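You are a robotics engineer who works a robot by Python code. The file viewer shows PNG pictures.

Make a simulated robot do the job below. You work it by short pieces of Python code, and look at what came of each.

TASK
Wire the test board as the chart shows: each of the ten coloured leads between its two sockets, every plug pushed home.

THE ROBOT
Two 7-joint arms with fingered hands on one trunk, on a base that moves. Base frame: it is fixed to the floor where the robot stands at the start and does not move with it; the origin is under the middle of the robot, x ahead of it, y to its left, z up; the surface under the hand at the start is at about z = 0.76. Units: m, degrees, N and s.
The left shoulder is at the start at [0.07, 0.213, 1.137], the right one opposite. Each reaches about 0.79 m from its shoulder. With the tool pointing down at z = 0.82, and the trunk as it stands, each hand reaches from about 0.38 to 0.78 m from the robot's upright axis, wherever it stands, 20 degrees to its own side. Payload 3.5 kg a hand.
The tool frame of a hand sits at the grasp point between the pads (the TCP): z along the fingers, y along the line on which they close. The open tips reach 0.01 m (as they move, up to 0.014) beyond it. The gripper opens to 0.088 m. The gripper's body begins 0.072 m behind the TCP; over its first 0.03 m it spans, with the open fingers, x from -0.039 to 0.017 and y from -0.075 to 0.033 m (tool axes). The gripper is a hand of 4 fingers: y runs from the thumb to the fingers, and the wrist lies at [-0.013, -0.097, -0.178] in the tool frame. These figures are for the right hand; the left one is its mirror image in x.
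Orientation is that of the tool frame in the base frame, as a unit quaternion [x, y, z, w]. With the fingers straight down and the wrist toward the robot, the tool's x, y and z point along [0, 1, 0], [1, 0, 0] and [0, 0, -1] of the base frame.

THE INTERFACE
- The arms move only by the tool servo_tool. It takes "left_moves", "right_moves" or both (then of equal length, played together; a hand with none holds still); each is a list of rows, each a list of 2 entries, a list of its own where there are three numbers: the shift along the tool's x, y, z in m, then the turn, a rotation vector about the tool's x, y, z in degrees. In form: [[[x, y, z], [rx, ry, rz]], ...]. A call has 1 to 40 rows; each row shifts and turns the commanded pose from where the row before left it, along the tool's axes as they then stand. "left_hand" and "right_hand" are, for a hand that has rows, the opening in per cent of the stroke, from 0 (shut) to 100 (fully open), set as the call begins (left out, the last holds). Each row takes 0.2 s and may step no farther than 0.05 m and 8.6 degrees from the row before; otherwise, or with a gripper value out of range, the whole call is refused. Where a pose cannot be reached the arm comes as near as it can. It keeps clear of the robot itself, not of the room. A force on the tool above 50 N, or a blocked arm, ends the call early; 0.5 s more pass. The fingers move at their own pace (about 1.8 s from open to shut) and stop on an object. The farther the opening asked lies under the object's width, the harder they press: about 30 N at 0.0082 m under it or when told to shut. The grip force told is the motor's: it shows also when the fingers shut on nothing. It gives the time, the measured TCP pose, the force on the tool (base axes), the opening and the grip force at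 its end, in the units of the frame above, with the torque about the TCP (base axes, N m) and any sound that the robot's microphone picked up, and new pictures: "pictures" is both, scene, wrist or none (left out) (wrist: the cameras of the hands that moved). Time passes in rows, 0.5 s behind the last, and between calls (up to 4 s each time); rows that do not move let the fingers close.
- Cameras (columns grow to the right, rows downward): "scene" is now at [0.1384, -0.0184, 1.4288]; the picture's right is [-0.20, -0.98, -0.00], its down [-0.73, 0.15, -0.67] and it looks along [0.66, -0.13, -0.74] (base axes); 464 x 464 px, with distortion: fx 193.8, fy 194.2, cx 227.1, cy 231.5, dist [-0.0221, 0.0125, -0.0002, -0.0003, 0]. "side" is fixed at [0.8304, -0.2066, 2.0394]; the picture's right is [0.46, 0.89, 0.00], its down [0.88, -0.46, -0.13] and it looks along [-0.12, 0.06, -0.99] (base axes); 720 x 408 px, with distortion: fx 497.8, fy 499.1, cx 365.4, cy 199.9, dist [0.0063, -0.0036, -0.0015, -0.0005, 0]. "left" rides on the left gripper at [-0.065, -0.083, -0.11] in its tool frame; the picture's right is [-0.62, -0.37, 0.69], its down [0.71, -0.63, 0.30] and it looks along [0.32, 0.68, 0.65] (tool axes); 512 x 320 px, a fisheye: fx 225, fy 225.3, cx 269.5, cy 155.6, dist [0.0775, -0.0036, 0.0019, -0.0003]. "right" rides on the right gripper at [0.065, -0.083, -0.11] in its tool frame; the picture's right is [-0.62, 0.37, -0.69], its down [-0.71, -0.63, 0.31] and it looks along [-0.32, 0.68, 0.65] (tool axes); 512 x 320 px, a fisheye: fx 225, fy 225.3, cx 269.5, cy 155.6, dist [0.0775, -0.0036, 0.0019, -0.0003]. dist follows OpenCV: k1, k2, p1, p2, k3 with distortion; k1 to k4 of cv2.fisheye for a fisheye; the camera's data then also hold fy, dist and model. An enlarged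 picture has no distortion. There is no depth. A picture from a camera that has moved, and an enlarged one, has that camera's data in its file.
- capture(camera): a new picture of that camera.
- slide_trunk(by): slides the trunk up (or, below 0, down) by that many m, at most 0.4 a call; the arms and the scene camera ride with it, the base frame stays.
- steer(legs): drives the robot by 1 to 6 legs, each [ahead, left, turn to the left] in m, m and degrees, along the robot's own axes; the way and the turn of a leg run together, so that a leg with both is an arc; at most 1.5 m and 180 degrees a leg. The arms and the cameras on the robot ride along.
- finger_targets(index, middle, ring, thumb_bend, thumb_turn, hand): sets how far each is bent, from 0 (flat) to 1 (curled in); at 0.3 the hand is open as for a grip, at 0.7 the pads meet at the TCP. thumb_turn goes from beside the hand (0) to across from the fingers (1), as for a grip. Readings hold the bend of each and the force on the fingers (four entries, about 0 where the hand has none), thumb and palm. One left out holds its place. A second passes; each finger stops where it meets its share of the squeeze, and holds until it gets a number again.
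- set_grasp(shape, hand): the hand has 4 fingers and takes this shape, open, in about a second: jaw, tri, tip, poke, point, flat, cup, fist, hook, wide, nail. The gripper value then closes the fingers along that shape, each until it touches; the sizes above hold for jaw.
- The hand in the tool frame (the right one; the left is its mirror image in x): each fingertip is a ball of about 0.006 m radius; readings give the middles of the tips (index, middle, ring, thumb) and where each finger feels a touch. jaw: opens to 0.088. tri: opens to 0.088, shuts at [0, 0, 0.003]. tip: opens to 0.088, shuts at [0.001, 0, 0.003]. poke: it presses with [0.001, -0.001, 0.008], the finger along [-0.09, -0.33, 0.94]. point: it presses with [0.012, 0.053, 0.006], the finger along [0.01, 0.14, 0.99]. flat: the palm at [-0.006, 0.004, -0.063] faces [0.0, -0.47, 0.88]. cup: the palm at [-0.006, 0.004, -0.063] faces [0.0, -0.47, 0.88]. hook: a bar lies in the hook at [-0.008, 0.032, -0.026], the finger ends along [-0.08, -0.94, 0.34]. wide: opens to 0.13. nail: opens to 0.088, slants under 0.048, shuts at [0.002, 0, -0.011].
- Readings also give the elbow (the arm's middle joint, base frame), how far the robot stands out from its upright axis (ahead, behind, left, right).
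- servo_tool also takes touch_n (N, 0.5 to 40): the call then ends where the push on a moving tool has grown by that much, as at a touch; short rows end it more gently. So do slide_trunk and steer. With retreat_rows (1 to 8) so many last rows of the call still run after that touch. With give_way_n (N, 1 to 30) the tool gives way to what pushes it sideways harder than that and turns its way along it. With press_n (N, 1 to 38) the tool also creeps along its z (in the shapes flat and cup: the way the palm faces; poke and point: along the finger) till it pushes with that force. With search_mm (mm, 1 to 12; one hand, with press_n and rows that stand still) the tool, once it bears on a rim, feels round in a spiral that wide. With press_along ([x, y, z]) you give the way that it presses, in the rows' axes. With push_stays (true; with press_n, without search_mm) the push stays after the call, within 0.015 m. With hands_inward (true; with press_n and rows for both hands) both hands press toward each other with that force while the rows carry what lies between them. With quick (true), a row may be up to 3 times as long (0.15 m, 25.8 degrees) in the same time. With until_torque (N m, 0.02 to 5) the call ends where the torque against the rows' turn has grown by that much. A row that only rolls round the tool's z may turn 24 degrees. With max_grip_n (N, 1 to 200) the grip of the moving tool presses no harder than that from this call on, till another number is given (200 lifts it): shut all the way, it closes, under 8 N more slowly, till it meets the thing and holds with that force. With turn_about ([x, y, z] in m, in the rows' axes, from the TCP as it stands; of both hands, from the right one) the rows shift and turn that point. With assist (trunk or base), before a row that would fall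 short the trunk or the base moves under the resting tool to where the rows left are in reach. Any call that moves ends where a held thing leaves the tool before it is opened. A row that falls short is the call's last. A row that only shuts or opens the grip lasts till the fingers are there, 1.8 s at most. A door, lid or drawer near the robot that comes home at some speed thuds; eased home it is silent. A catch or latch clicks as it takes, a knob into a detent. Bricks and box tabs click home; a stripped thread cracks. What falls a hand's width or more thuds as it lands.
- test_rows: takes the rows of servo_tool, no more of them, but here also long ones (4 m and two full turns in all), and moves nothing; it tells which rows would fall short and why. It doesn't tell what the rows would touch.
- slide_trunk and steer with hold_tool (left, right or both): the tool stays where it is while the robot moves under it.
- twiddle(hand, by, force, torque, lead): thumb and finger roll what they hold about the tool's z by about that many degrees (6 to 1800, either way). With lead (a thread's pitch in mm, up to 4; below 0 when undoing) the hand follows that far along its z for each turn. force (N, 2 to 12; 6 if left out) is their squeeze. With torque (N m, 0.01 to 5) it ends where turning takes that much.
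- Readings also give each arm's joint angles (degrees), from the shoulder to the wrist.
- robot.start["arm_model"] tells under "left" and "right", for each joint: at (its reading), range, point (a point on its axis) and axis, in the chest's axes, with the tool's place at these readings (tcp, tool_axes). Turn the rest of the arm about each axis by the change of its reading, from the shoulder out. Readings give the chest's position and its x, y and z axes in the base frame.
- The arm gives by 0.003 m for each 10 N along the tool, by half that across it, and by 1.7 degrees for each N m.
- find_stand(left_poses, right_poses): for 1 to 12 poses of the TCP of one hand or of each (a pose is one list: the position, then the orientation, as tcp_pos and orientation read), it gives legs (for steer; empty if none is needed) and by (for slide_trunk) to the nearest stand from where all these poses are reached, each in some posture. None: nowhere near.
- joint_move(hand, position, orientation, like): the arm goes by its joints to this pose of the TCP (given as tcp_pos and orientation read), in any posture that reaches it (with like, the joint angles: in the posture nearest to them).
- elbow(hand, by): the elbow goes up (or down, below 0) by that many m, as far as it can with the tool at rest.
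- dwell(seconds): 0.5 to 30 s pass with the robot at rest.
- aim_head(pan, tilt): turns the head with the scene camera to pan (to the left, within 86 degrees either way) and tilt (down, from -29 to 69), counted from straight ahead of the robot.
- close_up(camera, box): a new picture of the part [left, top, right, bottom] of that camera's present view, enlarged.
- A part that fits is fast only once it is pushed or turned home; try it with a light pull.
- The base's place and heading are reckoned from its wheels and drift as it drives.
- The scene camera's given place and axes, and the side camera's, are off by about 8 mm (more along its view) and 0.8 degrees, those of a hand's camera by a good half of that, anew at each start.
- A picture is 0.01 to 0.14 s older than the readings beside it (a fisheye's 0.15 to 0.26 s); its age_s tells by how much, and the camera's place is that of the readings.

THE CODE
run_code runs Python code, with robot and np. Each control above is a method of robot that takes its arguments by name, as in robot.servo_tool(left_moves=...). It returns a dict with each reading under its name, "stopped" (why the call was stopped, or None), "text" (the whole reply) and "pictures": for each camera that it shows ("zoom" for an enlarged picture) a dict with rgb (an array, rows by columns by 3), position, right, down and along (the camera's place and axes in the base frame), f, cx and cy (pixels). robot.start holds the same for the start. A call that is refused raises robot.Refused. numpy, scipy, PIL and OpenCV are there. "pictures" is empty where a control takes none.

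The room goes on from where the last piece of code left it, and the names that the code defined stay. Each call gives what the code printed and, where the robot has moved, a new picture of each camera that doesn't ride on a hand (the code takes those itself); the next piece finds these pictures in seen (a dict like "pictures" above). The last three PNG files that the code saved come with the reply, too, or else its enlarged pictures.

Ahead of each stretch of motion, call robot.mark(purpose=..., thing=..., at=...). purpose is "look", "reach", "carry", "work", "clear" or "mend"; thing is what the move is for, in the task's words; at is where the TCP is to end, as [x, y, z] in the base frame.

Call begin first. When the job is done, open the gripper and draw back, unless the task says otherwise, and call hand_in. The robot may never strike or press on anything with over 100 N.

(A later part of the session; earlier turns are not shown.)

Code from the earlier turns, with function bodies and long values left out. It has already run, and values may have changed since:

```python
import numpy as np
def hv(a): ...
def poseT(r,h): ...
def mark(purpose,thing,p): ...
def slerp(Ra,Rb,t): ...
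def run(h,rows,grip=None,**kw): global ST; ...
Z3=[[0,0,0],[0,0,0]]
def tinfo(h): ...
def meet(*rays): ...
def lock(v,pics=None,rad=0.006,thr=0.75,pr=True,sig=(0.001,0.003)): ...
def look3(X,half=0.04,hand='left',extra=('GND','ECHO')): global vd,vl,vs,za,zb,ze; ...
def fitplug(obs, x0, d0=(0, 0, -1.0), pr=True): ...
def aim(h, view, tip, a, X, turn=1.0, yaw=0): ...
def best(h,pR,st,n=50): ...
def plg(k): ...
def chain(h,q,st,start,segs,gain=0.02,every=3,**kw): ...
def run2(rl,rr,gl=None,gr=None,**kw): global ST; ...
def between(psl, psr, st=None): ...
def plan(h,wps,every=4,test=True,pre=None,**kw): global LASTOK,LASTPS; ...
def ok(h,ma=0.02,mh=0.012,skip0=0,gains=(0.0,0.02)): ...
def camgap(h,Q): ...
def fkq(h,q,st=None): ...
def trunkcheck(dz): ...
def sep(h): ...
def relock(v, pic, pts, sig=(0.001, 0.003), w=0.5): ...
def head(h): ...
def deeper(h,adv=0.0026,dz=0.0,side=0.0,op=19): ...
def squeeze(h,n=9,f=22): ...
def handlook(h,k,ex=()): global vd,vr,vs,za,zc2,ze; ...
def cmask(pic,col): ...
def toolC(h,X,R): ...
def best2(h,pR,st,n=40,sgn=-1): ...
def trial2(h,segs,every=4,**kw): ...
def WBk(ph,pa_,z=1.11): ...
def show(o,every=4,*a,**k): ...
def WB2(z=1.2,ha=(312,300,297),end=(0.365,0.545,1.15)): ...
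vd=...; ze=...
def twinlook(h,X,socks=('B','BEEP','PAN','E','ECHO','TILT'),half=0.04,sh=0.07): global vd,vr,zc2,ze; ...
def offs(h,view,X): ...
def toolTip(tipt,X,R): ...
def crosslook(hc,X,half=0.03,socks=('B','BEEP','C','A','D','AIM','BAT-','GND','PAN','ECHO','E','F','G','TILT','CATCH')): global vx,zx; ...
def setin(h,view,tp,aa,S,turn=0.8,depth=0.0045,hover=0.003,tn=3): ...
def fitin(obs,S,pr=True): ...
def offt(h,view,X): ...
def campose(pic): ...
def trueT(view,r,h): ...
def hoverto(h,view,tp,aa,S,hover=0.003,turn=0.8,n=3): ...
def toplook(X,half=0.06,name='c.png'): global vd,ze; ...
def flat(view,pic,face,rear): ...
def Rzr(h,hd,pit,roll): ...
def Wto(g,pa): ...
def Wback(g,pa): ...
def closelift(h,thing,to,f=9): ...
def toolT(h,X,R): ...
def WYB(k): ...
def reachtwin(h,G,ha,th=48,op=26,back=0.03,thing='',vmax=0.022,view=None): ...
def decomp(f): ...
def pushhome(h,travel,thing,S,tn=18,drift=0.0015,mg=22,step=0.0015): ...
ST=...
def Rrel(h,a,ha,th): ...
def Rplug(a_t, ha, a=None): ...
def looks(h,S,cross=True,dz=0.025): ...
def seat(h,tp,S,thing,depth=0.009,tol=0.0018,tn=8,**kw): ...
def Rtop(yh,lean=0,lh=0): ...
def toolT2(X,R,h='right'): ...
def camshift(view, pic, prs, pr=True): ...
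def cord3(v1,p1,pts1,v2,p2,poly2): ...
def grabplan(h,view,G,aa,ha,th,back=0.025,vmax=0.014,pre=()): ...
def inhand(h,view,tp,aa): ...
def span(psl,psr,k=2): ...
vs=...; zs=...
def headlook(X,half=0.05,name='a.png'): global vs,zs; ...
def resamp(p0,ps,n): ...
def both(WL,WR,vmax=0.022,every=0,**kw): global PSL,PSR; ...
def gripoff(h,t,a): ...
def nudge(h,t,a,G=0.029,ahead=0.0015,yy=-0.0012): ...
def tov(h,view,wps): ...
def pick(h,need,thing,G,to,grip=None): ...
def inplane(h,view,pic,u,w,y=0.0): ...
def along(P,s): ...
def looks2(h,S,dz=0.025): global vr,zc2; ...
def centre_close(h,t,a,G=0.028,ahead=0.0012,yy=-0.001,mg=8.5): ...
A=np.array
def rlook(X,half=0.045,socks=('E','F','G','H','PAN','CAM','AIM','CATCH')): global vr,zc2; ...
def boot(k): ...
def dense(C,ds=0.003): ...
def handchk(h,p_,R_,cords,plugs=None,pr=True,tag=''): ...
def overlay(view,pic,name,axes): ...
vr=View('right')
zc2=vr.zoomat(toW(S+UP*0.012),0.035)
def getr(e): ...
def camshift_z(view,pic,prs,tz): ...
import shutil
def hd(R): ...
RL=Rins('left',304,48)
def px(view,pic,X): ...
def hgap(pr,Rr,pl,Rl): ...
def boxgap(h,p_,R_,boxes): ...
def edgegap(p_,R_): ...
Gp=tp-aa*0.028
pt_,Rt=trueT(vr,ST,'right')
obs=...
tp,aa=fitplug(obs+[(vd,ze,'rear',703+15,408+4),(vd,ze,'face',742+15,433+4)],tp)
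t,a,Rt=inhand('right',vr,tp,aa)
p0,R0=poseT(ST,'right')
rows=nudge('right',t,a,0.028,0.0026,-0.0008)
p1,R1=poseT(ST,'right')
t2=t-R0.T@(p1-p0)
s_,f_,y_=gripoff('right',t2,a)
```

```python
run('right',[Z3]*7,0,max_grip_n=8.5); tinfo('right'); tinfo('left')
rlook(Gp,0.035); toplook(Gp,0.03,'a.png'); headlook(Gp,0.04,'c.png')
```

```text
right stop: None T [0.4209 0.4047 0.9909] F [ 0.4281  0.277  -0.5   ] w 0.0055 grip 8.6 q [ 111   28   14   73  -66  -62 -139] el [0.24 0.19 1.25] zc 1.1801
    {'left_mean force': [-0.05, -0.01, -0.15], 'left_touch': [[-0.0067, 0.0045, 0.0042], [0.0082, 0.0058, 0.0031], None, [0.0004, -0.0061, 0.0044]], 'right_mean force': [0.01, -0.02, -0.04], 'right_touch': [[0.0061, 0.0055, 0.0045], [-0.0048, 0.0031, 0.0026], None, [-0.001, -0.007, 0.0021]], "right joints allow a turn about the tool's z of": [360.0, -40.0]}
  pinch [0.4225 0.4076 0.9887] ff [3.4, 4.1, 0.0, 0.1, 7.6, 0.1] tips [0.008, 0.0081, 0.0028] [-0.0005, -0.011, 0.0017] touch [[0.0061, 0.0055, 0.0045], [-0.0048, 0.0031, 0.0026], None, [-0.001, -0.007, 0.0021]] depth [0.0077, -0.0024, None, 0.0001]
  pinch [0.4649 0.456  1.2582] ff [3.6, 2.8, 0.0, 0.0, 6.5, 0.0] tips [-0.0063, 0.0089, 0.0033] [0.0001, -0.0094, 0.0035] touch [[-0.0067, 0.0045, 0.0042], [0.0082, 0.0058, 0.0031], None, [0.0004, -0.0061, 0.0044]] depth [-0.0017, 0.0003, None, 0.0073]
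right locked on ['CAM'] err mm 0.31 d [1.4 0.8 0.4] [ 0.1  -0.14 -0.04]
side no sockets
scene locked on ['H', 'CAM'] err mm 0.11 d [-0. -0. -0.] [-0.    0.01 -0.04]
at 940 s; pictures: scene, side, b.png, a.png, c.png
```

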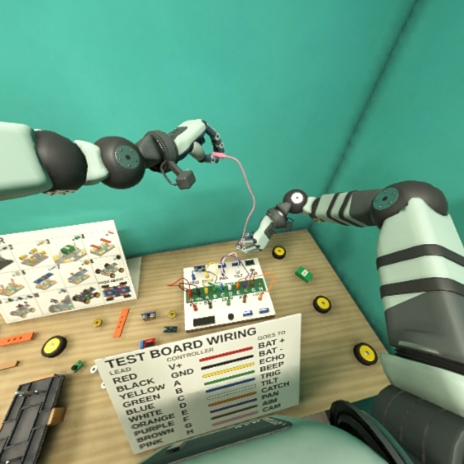

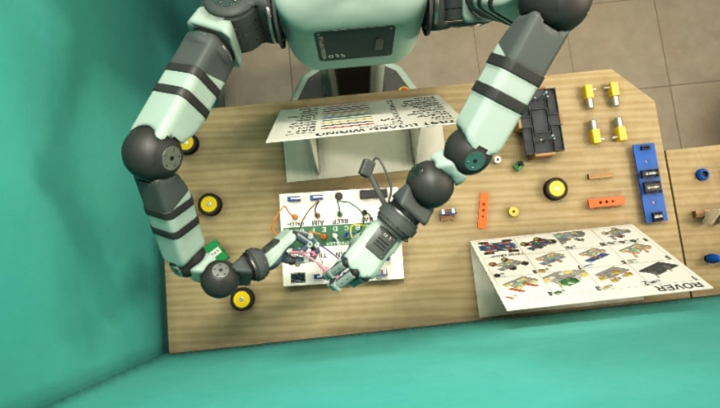

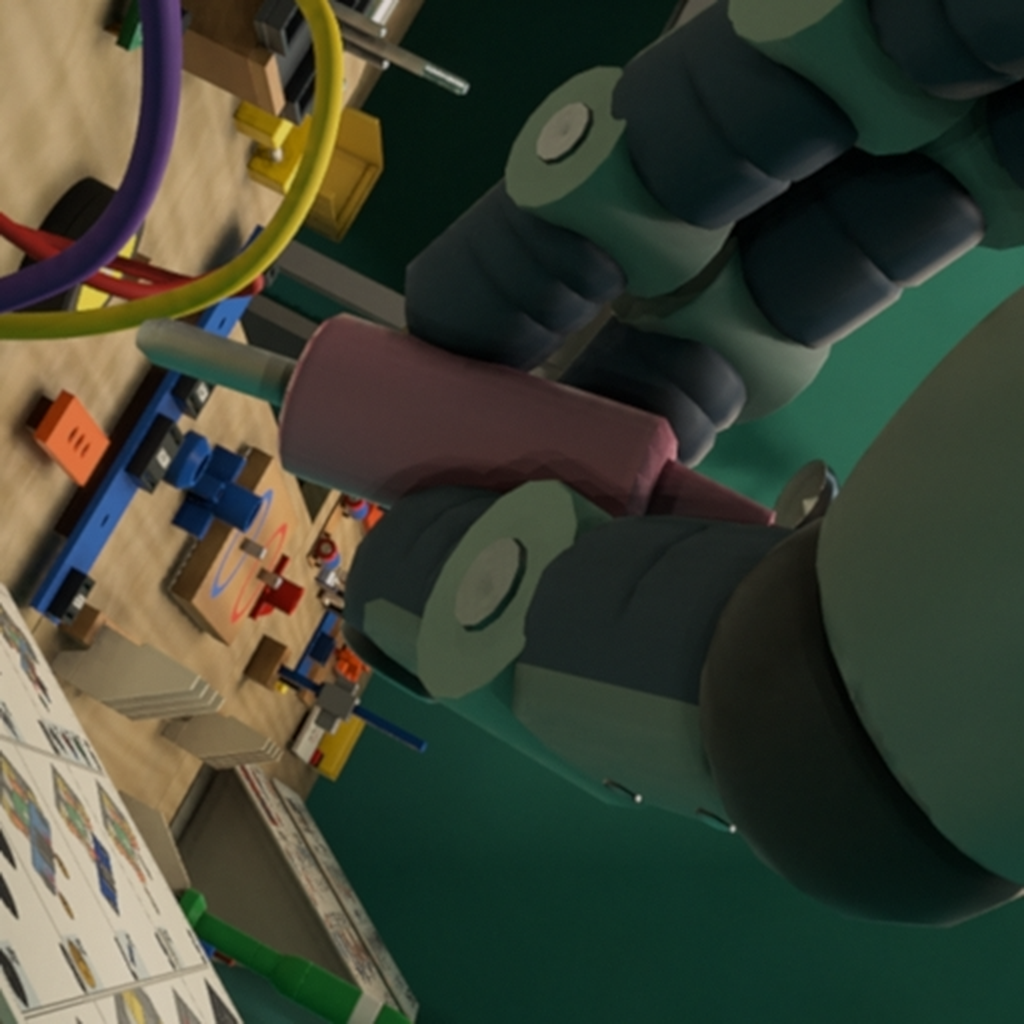

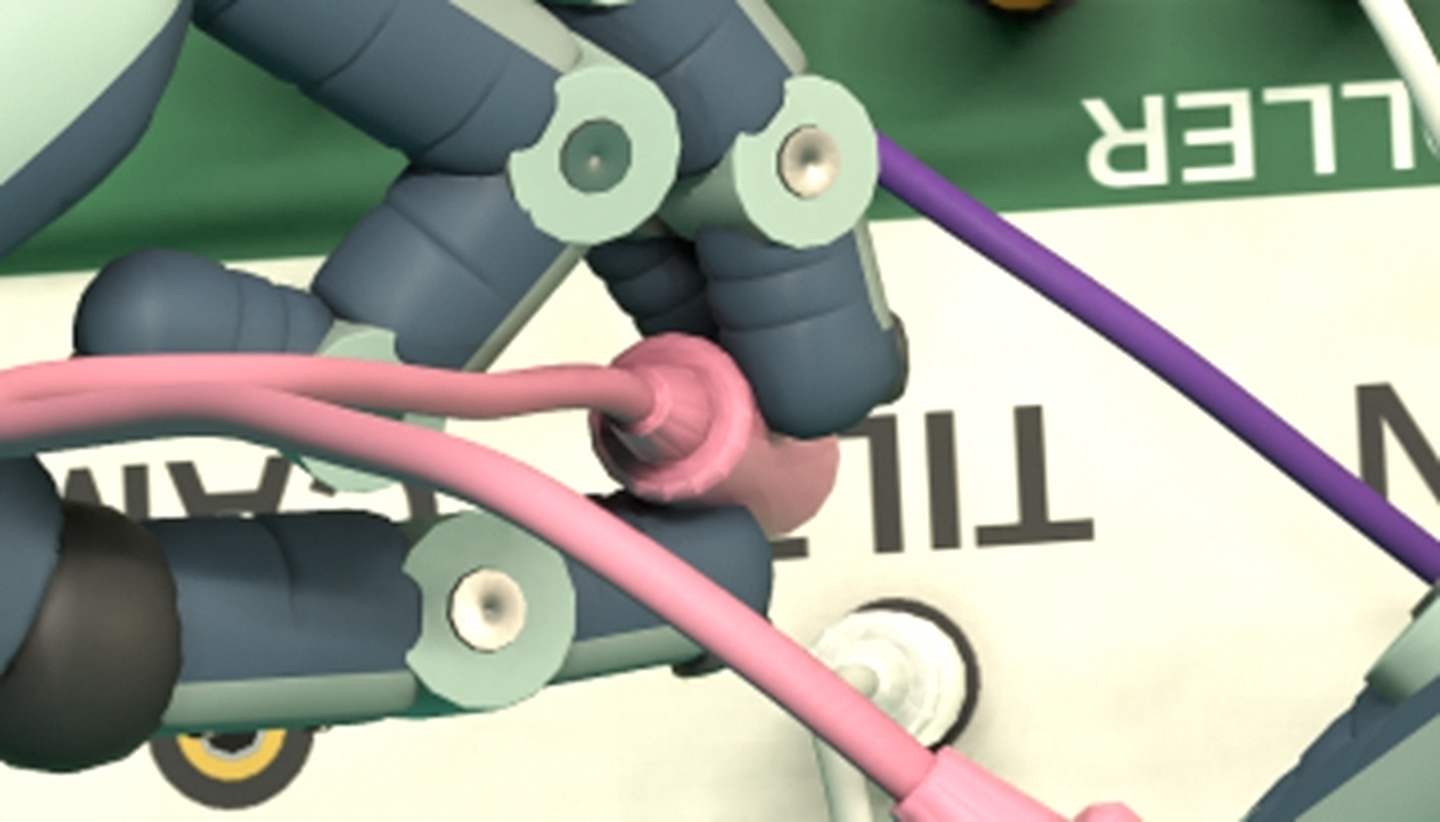

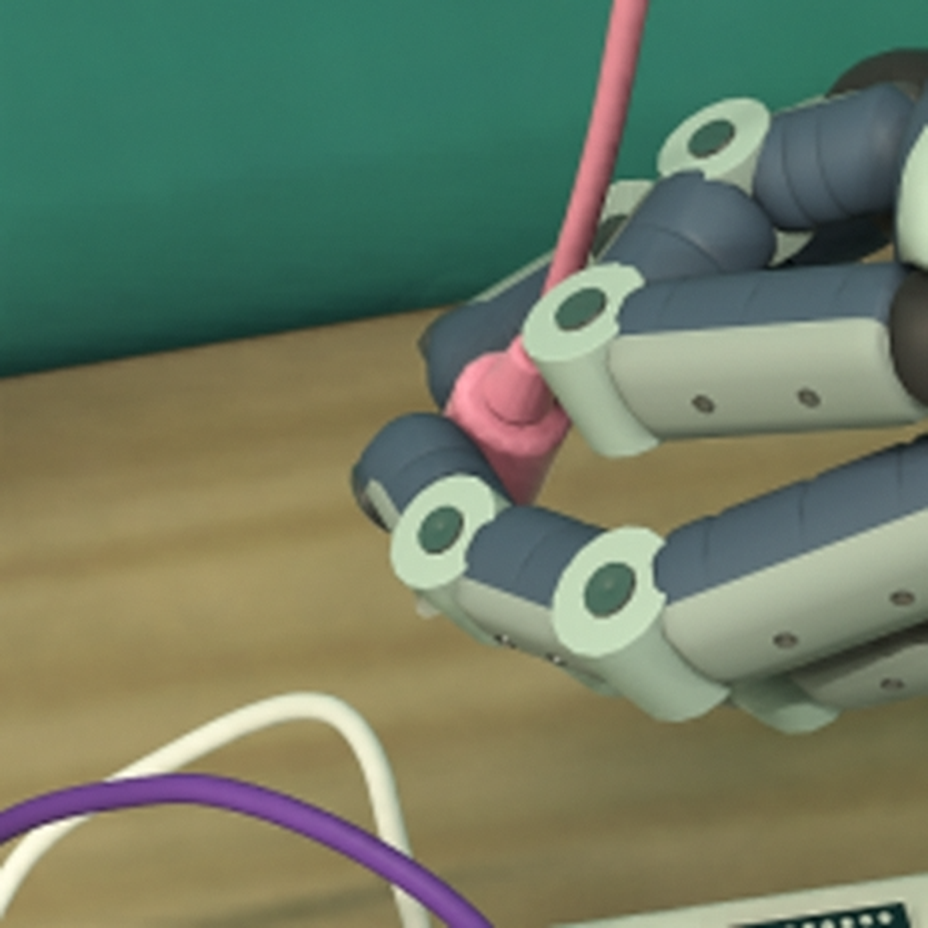

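```python
tp,aa=fitplug([(vr,zc2,'tip',138,339),(vr,zc2,'face',312,393),(vs,zs,'tip',424,613),(vs,zs,'rear',510,408),(vd,ze,'rear',672+15,417+4),(vd,ze,'boot',642+15,395+4)],tp)
tR,aR,Rt=inhand('right',vr,tp,aa); gripoff('right',tR,aR)
pr,Rr=poseT(ST,'right'); pl,Rl=poseT(ST,'left')
Ru=Rplug(aR,66,a=A([-0.05,-0.12,-0.99])/np.linalg.norm([-0.05,-0.12,-0.99]))
print(hd(Ru))
WR=[(A([0.407,0.352,1.035]),slerp(Rr,Ru,0.3)),(A([0.396,0.325,1.125]),slerp(Rr,Ru,0.7)),(A([0.397,0.332,1.195]),Ru),(A([0.40,0.342,1.225]),Ru)]
WL=[(A([0.472,0.478,1.21]),Rl),(A([0.475,0.48,1.125]),Rl),(A([0.464,0.448,1.06]),Rl),(A([0.455,0.425,1.042]),Rl)]
rl,rr,good,d=both(WL,WR,vmax=0.024); print(good,d,len(rr))
```

```text
plug tip [0.4264 0.4099 0.9611] dir [ 0.118  0.126 -0.985] tilt 10.0 heading 47 max res mm 0.70
in tool [ 0.0221 -0.0024  0.0202] [ 0.7261 -0.0319  0.6869] th 46.6
along 28.2 mm; tripod is ahead of the axis by 3.1, toward the fingers by 1.2
zh 66 dip 51 yh 154
gain 0.0 arm 0.136 chart @12 hand 0.119 chart @12 maxerr 0.000 end q [121   4  27 105 -36  39 -44]
gain 0.02 arm 0.133 chart @12 hand 0.119 chart @12 maxerr 0.000 end q [109  18  47 106 -23  34 -59]
13 rows: every row is in reach
gain 0.0 arm 0.098 wallR @8 hand 0.148 wallB @0 maxerr 0.000 end q [ 129   42   48   67  -40 -101 -108]
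gain 0.02 arm 0.096 wallR @8 hand 0.148 wallB @0 maxerr 0.000 end q [ 133   42   44   70  -30  -99 -119]
14 rows: every row is in reach
arms apart 0.131 @8
hand distance [0.274 0.243 0.202 0.176 0.171 0.182 0.205]
True 0.13146164366307211 14
at 940 s; pictures: scene, side
```

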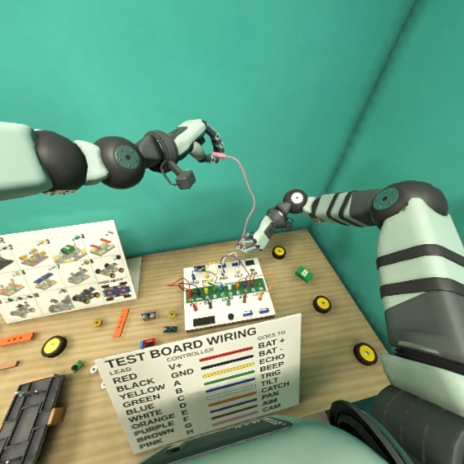

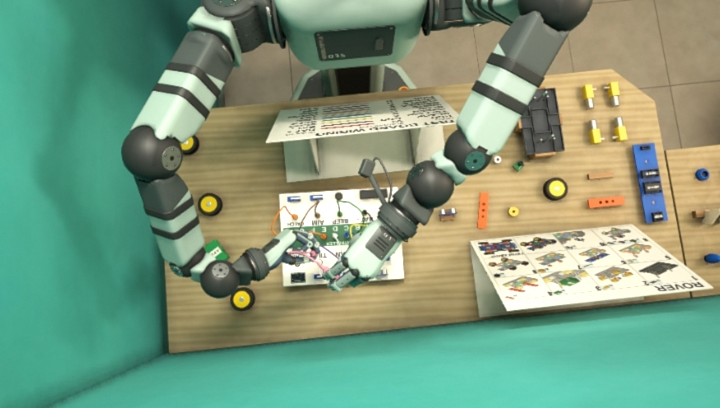

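```python
Ru=Rplug(aR,60,a=A([-0.06,-0.11,-0.99])/np.linalg.norm([-0.06,-0.11,-0.99]))
WR=[(A([0.407,0.355,1.035]),slerp(Rr,Ru,0.3)),(A([0.396,0.328,1.125]),slerp(Rr,Ru,0.7)),(A([0.397,0.333,1.195]),Ru),(A([0.40,0.342,1.225]),Ru)]
rl,rr,good,d=both(WL,WR,vmax=0.022)
if good and d>0.05:
    mark('carry','pink lead',WR[-1][0])
    run2(rl+[Z3]*2,rr+[Z3]*2); tinfo('right'); tinfo('left')
    headlook(A([0.425,0.385,1.16]),0.15,'c.png'); toplook(A([0.425,0.385,1.15]),0.08,'a.png'); rlook(poseT(ST,'right')[0],0.04)
```

```text
gain 0.0 arm 0.136 chart @13 hand 0.119 chart @13 maxerr 0.000 end q [121   4  27 105 -36  39 -44]
gain 0.02 arm 0.132 chart @13 hand 0.119 chart @13 maxerr 0.000 end q [109  18  48 106 -23  34 -60]
14 rows: every row is in reach
gain 0.0 arm 0.100 wallR @12 hand 0.148 wallB @0 maxerr 0.000 end q [ 134   42   40   71  -46  -93 -103]
gain 0.02 arm 0.097 wallR @9 hand 0.148 wallB @0 maxerr 0.000 end q [ 138   42   38   74  -34  -92 -114]
15 rows: every row is in reach
arms apart 0.129 @9
hand distance [0.274 0.244 0.206 0.177 0.169 0.173 0.196 0.208]
left stop: None T [0.4541 0.4265 1.0388] F [-0.5753  0.0949  0.4   ] w 0.0065 grip 6.2 q [121   4  27 106 -37  40 -45] el [0.25 0.75 1.32] zc 1.1812
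    {'left_mean force': [-0.4, -0.24, 0.19], 'left_touch': [[-0.0071, 0.0062, 0.004], [0.0078, 0.0062, 0.0023], None, [0.0002, -0.0049, 0.0038]], 'right_mean force': [-0.01, -0.53, -0.46], 'right_touch': [[0.0055, 0.005, 0.0037], [-0.0038, 0.0032, 0.002], None, [-0.0004, -0.0069, 0.0026]], "left joints allow a turn about the tool's z of": [170.0, -270.0], "right joints allow a turn about the tool's z of": [360.0, -60.0]}
right stop: None T [0.3984 0.3413 1.2264] F [-0.3913 -0.37   -1.1   ] w 0.0055 grip 8.5 q [ 137   43   38   73  -44  -92 -105] el [0.15 0.13 1.33] zc 1.1812
    {'left_mean force': [-0.4, -0.24, 0.19], 'left_touch': [[-0.0071, 0.0062, 0.004], [0.0078, 0.0062, 0.0023], None, [0.0002, -0.0049, 0.0038]], 'right_mean force': [-0.01, -0.53, -0.46], 'right_touch': [[0.0055, 0.005, 0.0037], [-0.0038, 0.0032, 0.002], None, [-0.0004, -0.0069, 0.0026]], "left joints allow a turn about the tool's z of": [170.0, -270.0], "right joints allow a turn about the tool's z of": [360.0, -60.0]}
  pinch [0.3999 0.3433 1.2233] ff [3.8, 3.8, 0.0, 0.0, 7.1, 0.0] tips [0.0073, 0.0079, 0.0032] [-0.0005, -0.011, 0.0017] touch [[0.0055, 0.005, 0.0037], [-0.0038, 0.0032, 0.002], None, [-0.0004, -0.0069, 0.0026]] depth [0.0062, -0.001, None, 0.0019]
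  pinch [0.4553 0.4241 1.0358] ff [3.7, 2.1, 0.0, 0.0, 5.7, 0.0] tips [-0.0072, 0.0092, 0.0034] [0.0001, -0.0094, 0.0035] touch [[-0.0071, 0.0062, 0.004], [0.0078, 0.0062, 0.0023], None, [0.0002, -0.0049, 0.0038]] depth [-0.003, -0.0006, None, 0.006]
scene locked on ['H', 'CAM'] err mm 0.12 d [-0. -0. -0.] [-0.01  0.01 -0.04]
side locked on ['H', 'CAM'] err mm 0.04 d [ 0. -0.  0.] [-0.   -0.01  0.  ]
right locked on ['H', 'CAM'] err mm 0.07 d [0.1 0.2 0.3] [ 0.07 -0.03 -0.04]
at 944 s; pictures: scene, side, c.png, a.png, b.png
```

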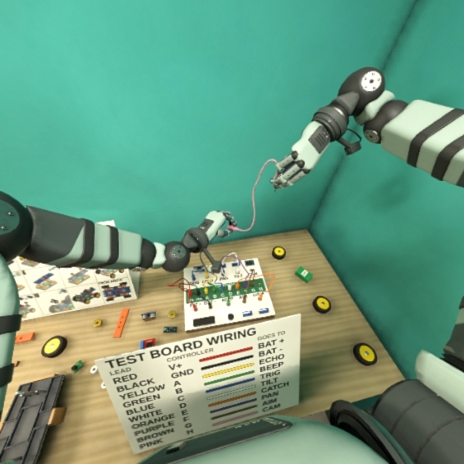

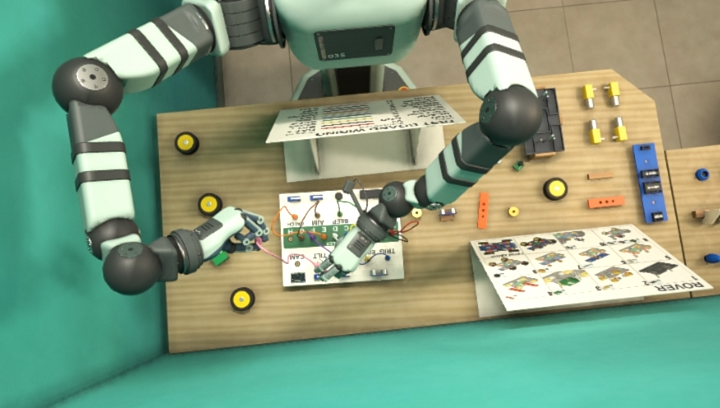

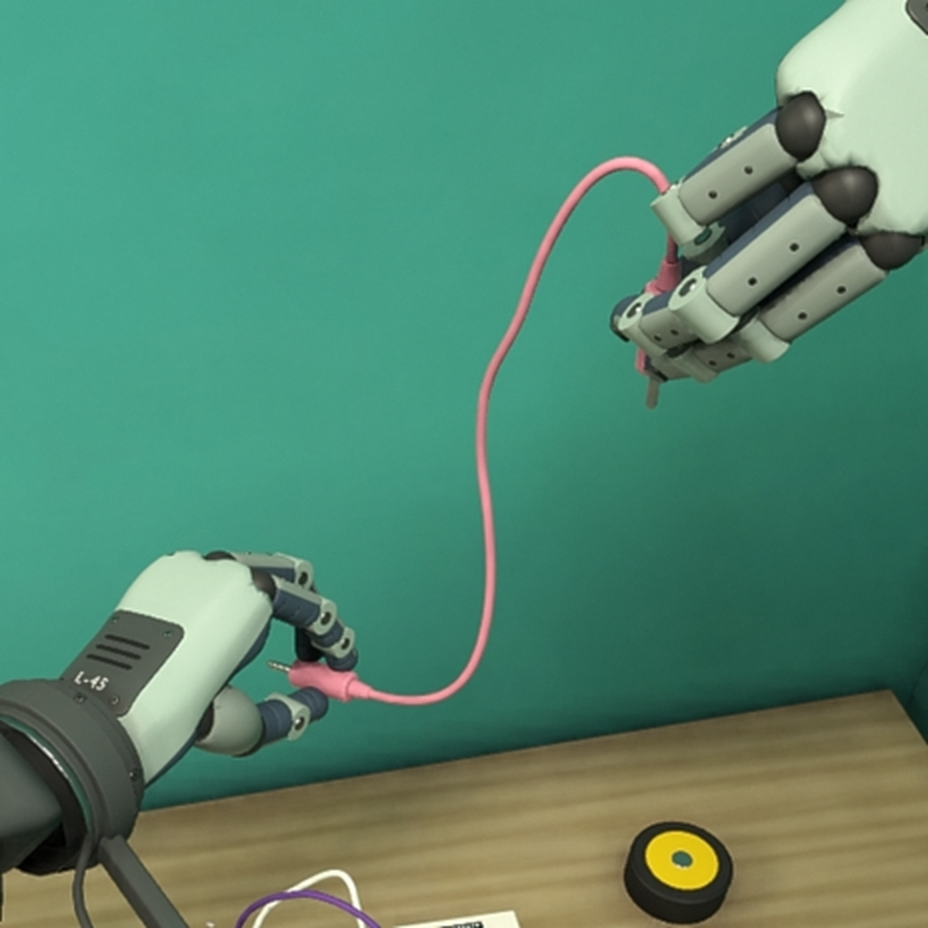

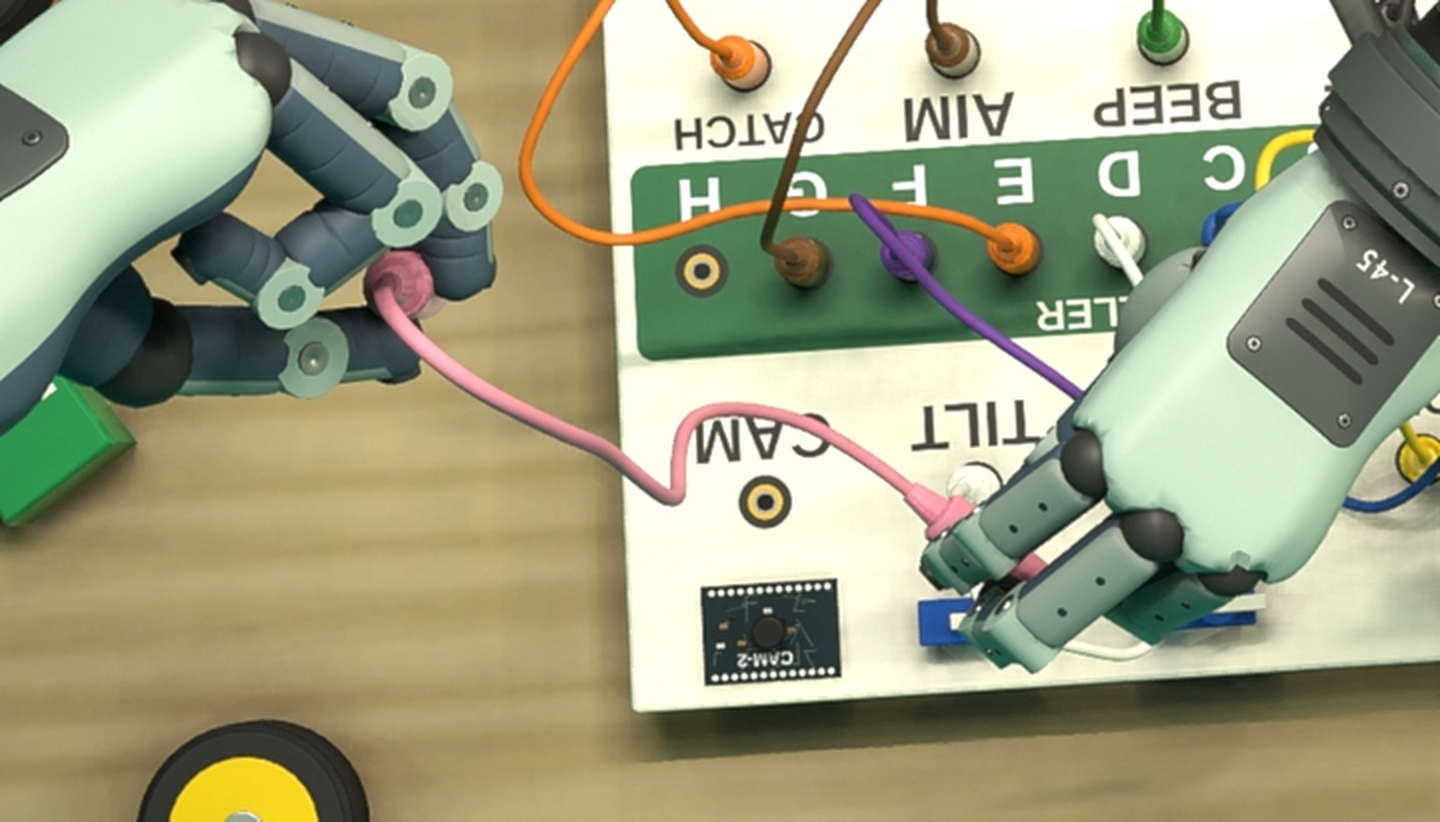

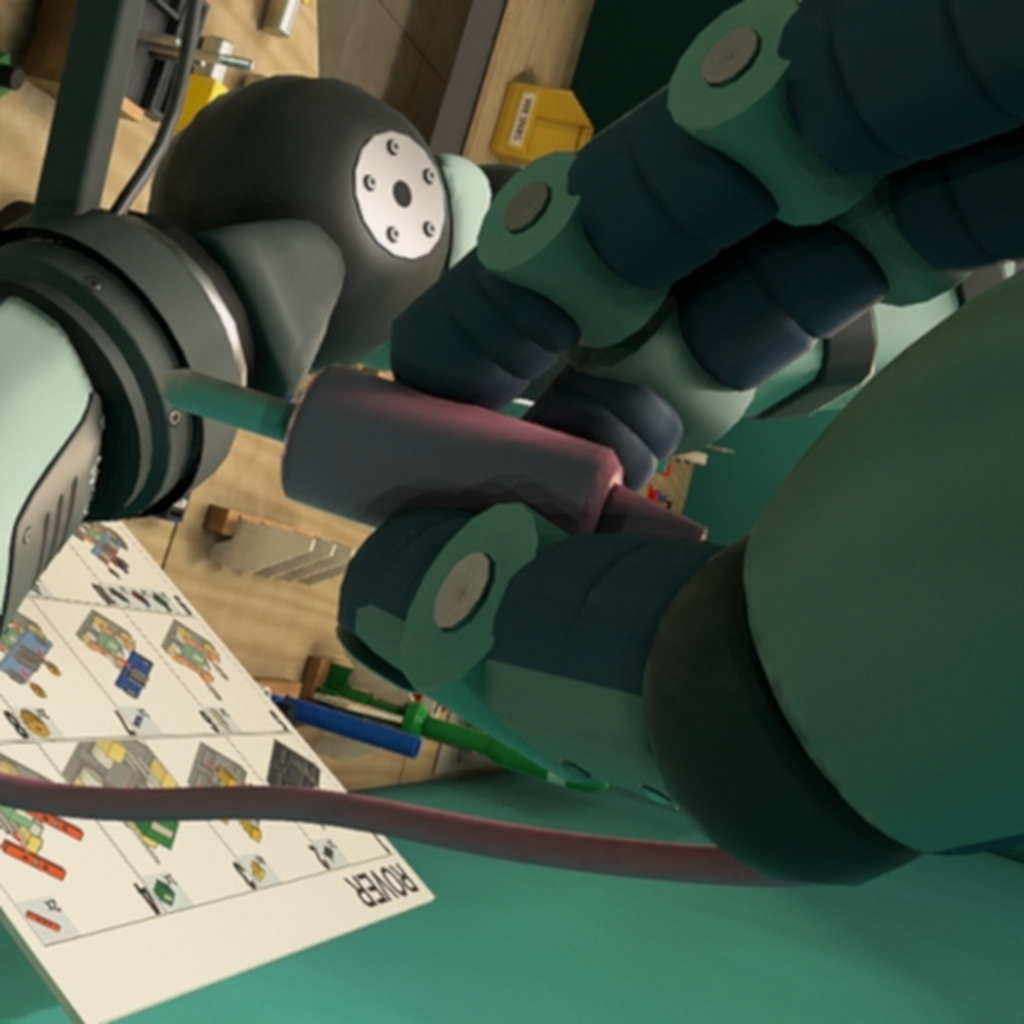

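```python
pl,Rl=poseT(ST,'left')
WL=[(pl+A([0.002,0.024,0.002]),Rtop(312,45,300)),(A([0.435,0.458,1.06]),Rtop(270,46,302)),(A([0.408,0.438,1.078]),RL)]
rl=plan('left',WL,pre=[(pl,Rl)]*3,vmax=0.014,every=0); good=ok('left'); d=between(LASTPS,[poseT(ST,'right')]); print(good,d,len(rl))
if good and d>0.04:
    mark('clear','pink plug',WL[-1][0])
    run('left',rl+[Z3],30); tinfo('left'); tinfo('right')
```

```text
gain 0.0 arm 0.134 chart @0 hand 0.117 chart @0 maxerr 0.000 end q [ 130  -10    4   79  -71  -22 -106]
gain 0.02 arm 0.134 chart @0 hand 0.117 chart @0 maxerr 0.000 end q [ 125   11   37   88  -28  -38 -129]
22 rows: every row is in reach
arms apart 0.112 @21
True 0.1118005078110091 22
left stop: None T [0.4091 0.4383 1.0791] F [ 0.463  -0.3545  0.3   ] w 0.0264 grip 0.1 q [ 131   -8    7   82  -68  -24 -108] el [0.22 0.7  1.35] zc 1.1828
    {'right_touch': [[0.0056, 0.0051, 0.0035], [-0.0055, 0.004, 0.0018], None, [0.0001, -0.0058, 0.0026]], "left joints allow a turn about the tool's z of": [30.0, -120.0]}
  pinch [0.4111 0.436  1.0764] ff [0.0, 0.0, 0.1, 0.1, 0.0, 0.1] tips [-0.0075, 0.0197, 0.0037] [0.0007, -0.0201, 0.002] touch None depth None
  pinch [0.3996 0.343  1.2232] ff [4.1, 3.8, 0.1, 0.0, 7.2, 0.1] tips [0.0073, 0.0079, 0.0032] [-0.001, -0.0107, 0.0018] touch [[0.0056, 0.0051, 0.0035], [-0.0055, 0.004, 0.0018], None, [0.0001, -0.0058, 0.0026]] depth [0.0061, -0.0022, None, 0.0022]
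at 950 s; pictures: scene, side
```

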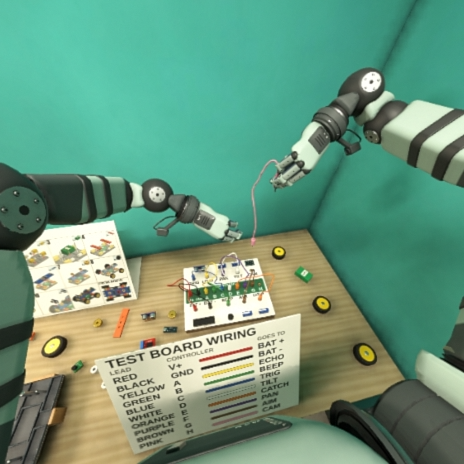

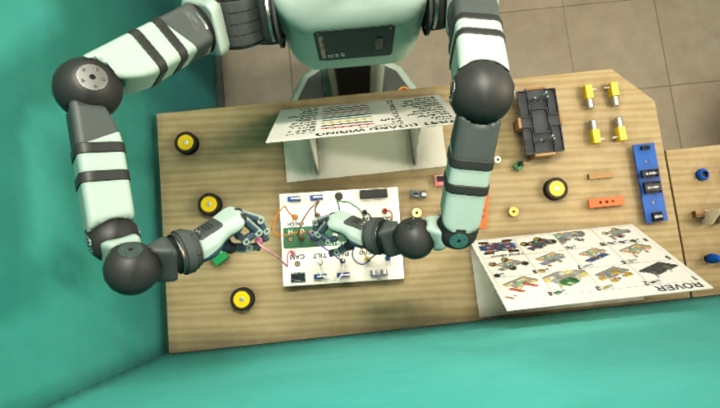

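```python
X=A([0.43,0.385,1.045])
headlook(X,0.08,'b.png'); crosslook('left',X,0.08); rlook(poseT(ST,'right')[0],0.04); shutil.copy('b.png','c.png'); headlook(X,0.08,'b.png')
```

```text
scene locked on ['H', 'CAM'] err mm 0.11 d [-0. -0. -0.] [-0.    0.01 -0.04]
left no sockets
right locked on ['H', 'CAM'] err mm 0.07 d [0.3 0.3 0.2] [ 0.09 -0.06 -0.08]
scene locked on ['H', 'CAM'] err mm 0.11 d [-0. -0. -0.] [-0.    0.01 -0.04]
at 950 s; pictures: a.png, c.png, b.png
```

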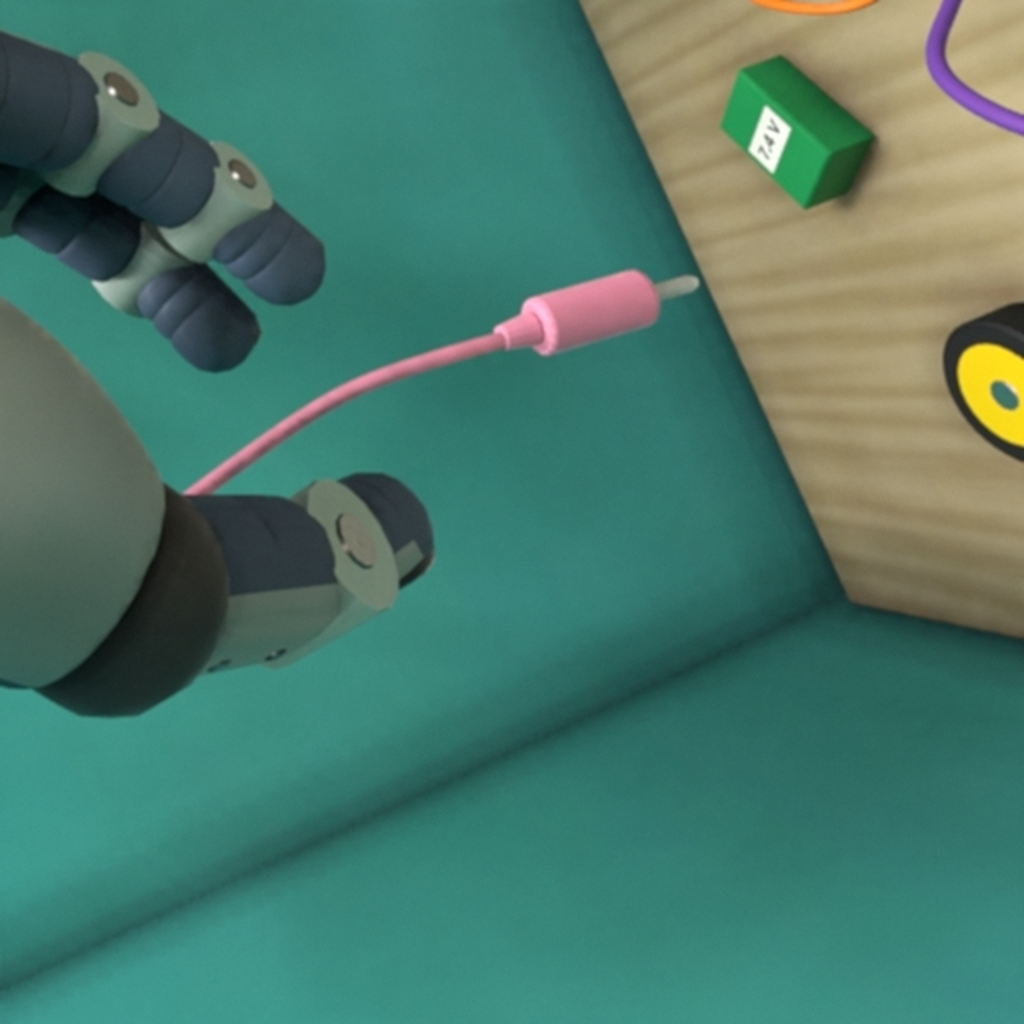

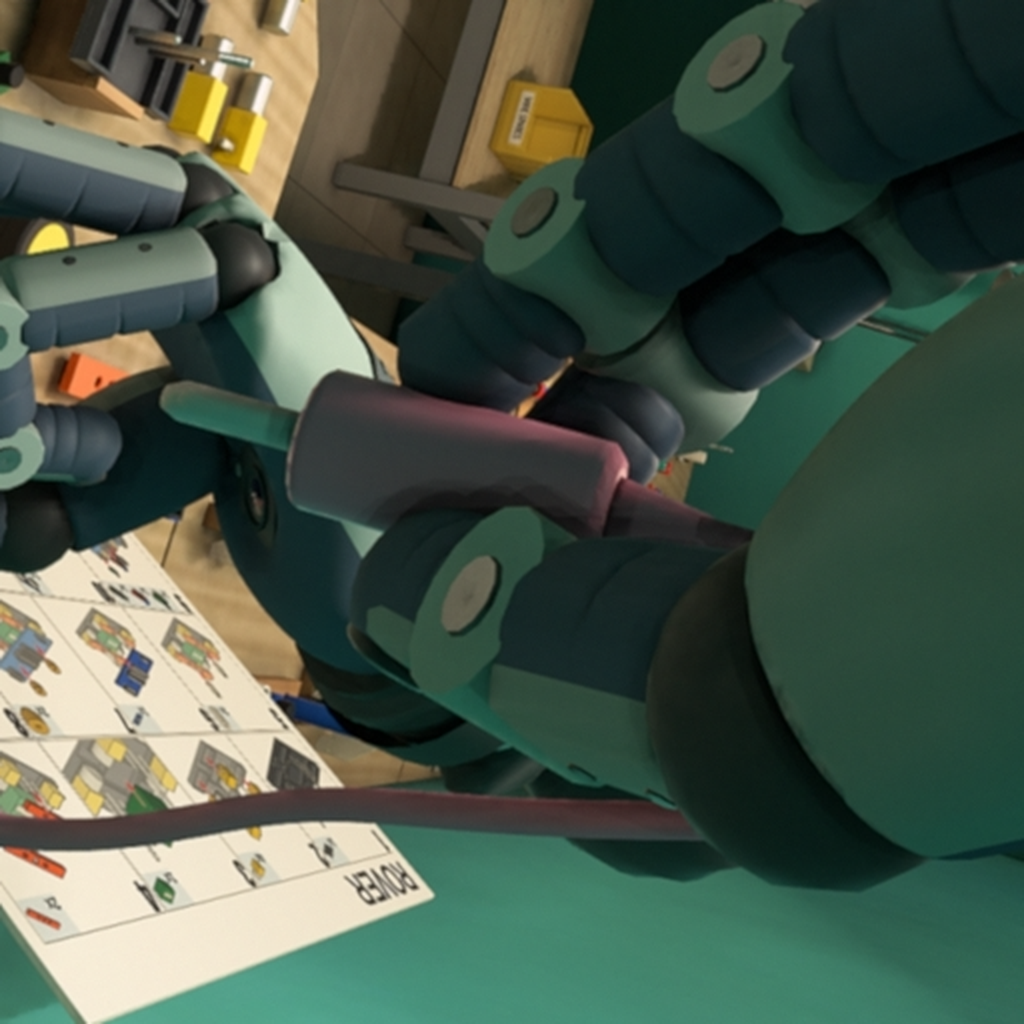

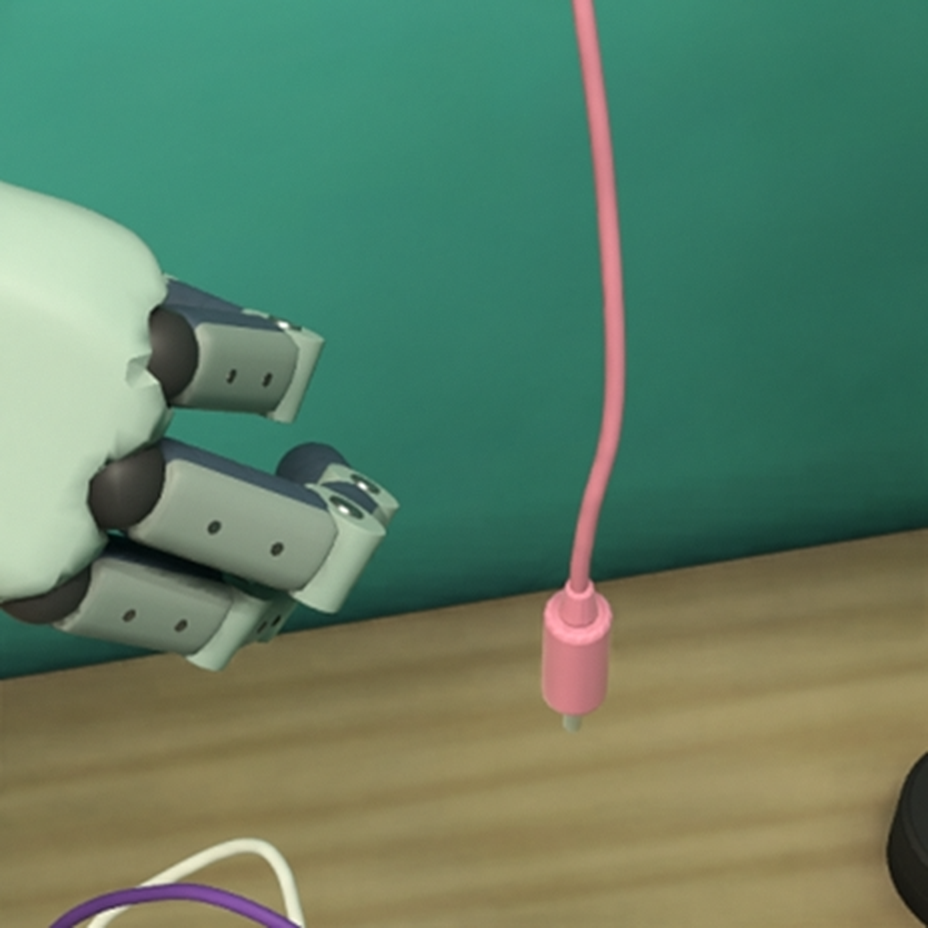

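```python
vx.d=np.r_[A([-0.3,-0.8,0])*1e-3,np.radians([-0.12,0.02,-0.06])]
tp,aa=fitplug([(vs,zs,'tip',571,730),(vs,zs,'boot',580,586),(vs,zs,'rear',578,615),(vx,zx,'tip',698,282),(vx,zx,'boot',501,338),(vx,zx,'rear',540,326)],A([0.43,0.38,0.98]))
P=cord3(vs,zs,[(580,586),(586,530),(600,475),(613,420),(615,360),(612,290),(607,220),(601,150)],vx,zx,[(515,334),(501,339),(450,354),(400,369),(350,390),(300,418),(250,452),(195,492),(130,535),(60,575)])
Gc,ac=along(P,0.055); print(Gc,ac)
rows=grabplan('left',vx,Gc+hv(304)*0.0012,ac,304,48)
good=ok('left'); d=between(LASTPS,[poseT(ST,'right')]); print(good,d,np.round(LASTPS[-1][0],3),hd(LASTPS[-1][1]))
```

```text
plug tip [0.4196 0.363  0.9771] dir [ 0.09  -0.087 -0.992] tilt 7.2 heading -44 max res mm 0.97
(580, 586) [489. 342.] [0.4147 0.3676 1.0264] 0.1
(586, 530) [414. 365.] [0.4133 0.3687 1.0429] 0.0
(600, 475) [350. 390.] [0.4133 0.3677 1.0566] 0.0
(613, 420) [297. 420.] [0.4148 0.3662 1.0681] 0.1
(615, 360) [247. 454.] [0.4173 0.3664 1.0797] 0.0
(612, 290) [188. 496.] [0.4204 0.3675 1.093 ] 0.1
(607, 220) [126. 537.] [0.4228 0.369  1.1062] 0.1
(601, 150) [ 60. 575.] [0.4245 0.3709 1.1196] 0.3
[0.4176 0.3665 1.0807] [-0.2177 -0.0497 -0.9747]
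gain 0.0 arm 0.139 chart @7 hand 0.145 wallB @7 maxerr 0.000 end q [113  -9  22  54 -66 -37 -86]
gain 0.02 arm 0.140 chart @7 hand 0.145 wallB @7 maxerr 0.000 end q [ 113   -1   39   63  -43  -46 -104]
8 rows: every row is in reach
arms apart 0.055 @7
True 0.05493427283860451 [0.418 0.367 1.083] zh -68 dip 45 yh -146
at 950 s; pictures: scene, side
```

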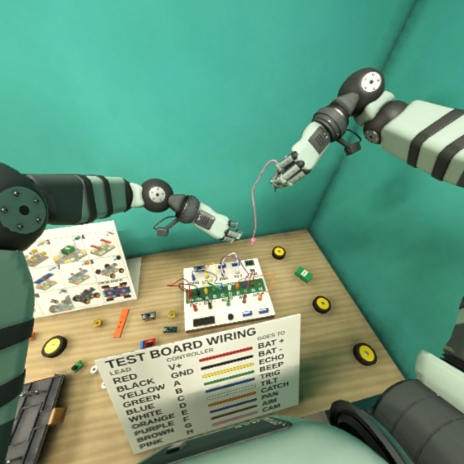

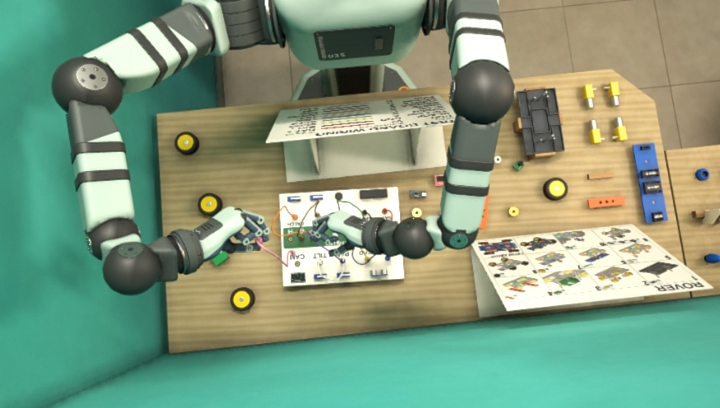

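```python
if good:
    mark('reach','pink cord',Gc)
    run('left',rows+[Z3]*2,30); tinfo('left'); tinfo('right')
    crosslook('left',Gc-A([0,0,0.02]),0.05); headlook(Gc,0.06,'b.png'); toplook(Gc,0.035,'c.png')
```

```text
left stop: None T [0.4179 0.3678 1.0835] F [-1.1313  0.4125  0.2   ] w 0.0264 grip 0.0 q [115  -9  21  56 -66 -35 -87] el [0.26 0.69 1.28] zc 1.1828
    {'left_mean force': [0.22, 0.09, 0.15], 'right_mean force': [-0.34, 0.44, -0.16], 'right_touch': [[0.0064, 0.0042, 0.0044], [-0.0057, 0.0027, 0.0018], None, [-0.0002, -0.0075, 0.0018]], "left joints allow a turn about the tool's z of": [70.0, -230.0]}
  pinch [0.4192 0.3653 1.0806] ff [0.1, 0.0, 0.1, 0.1, 0.1, 0.0] tips [-0.0075, 0.0197, 0.0037] [0.0007, -0.0201, 0.002] touch None depth None
  pinch [0.4    0.3433 1.2233] ff [4.2, 2.7, 0.0, 0.1, 7.1, 0.1] tips [0.0073, 0.0079, 0.0032] [-0.001, -0.0107, 0.0018] touch [[0.0064, 0.0042, 0.0044], [-0.0057, 0.0027, 0.0018], None, [-0.0002, -0.0075, 0.0018]] depth [0.0073, -0.0023, None, 0.0015]
left no sockets
scene locked on ['H', 'CAM'] err mm 0.14 d [ 0.  -0.  -0.1] [ 0.    0.   -0.03]
side no sockets
at 952 s; pictures: scene, side, a.png, b.png, c.png
```

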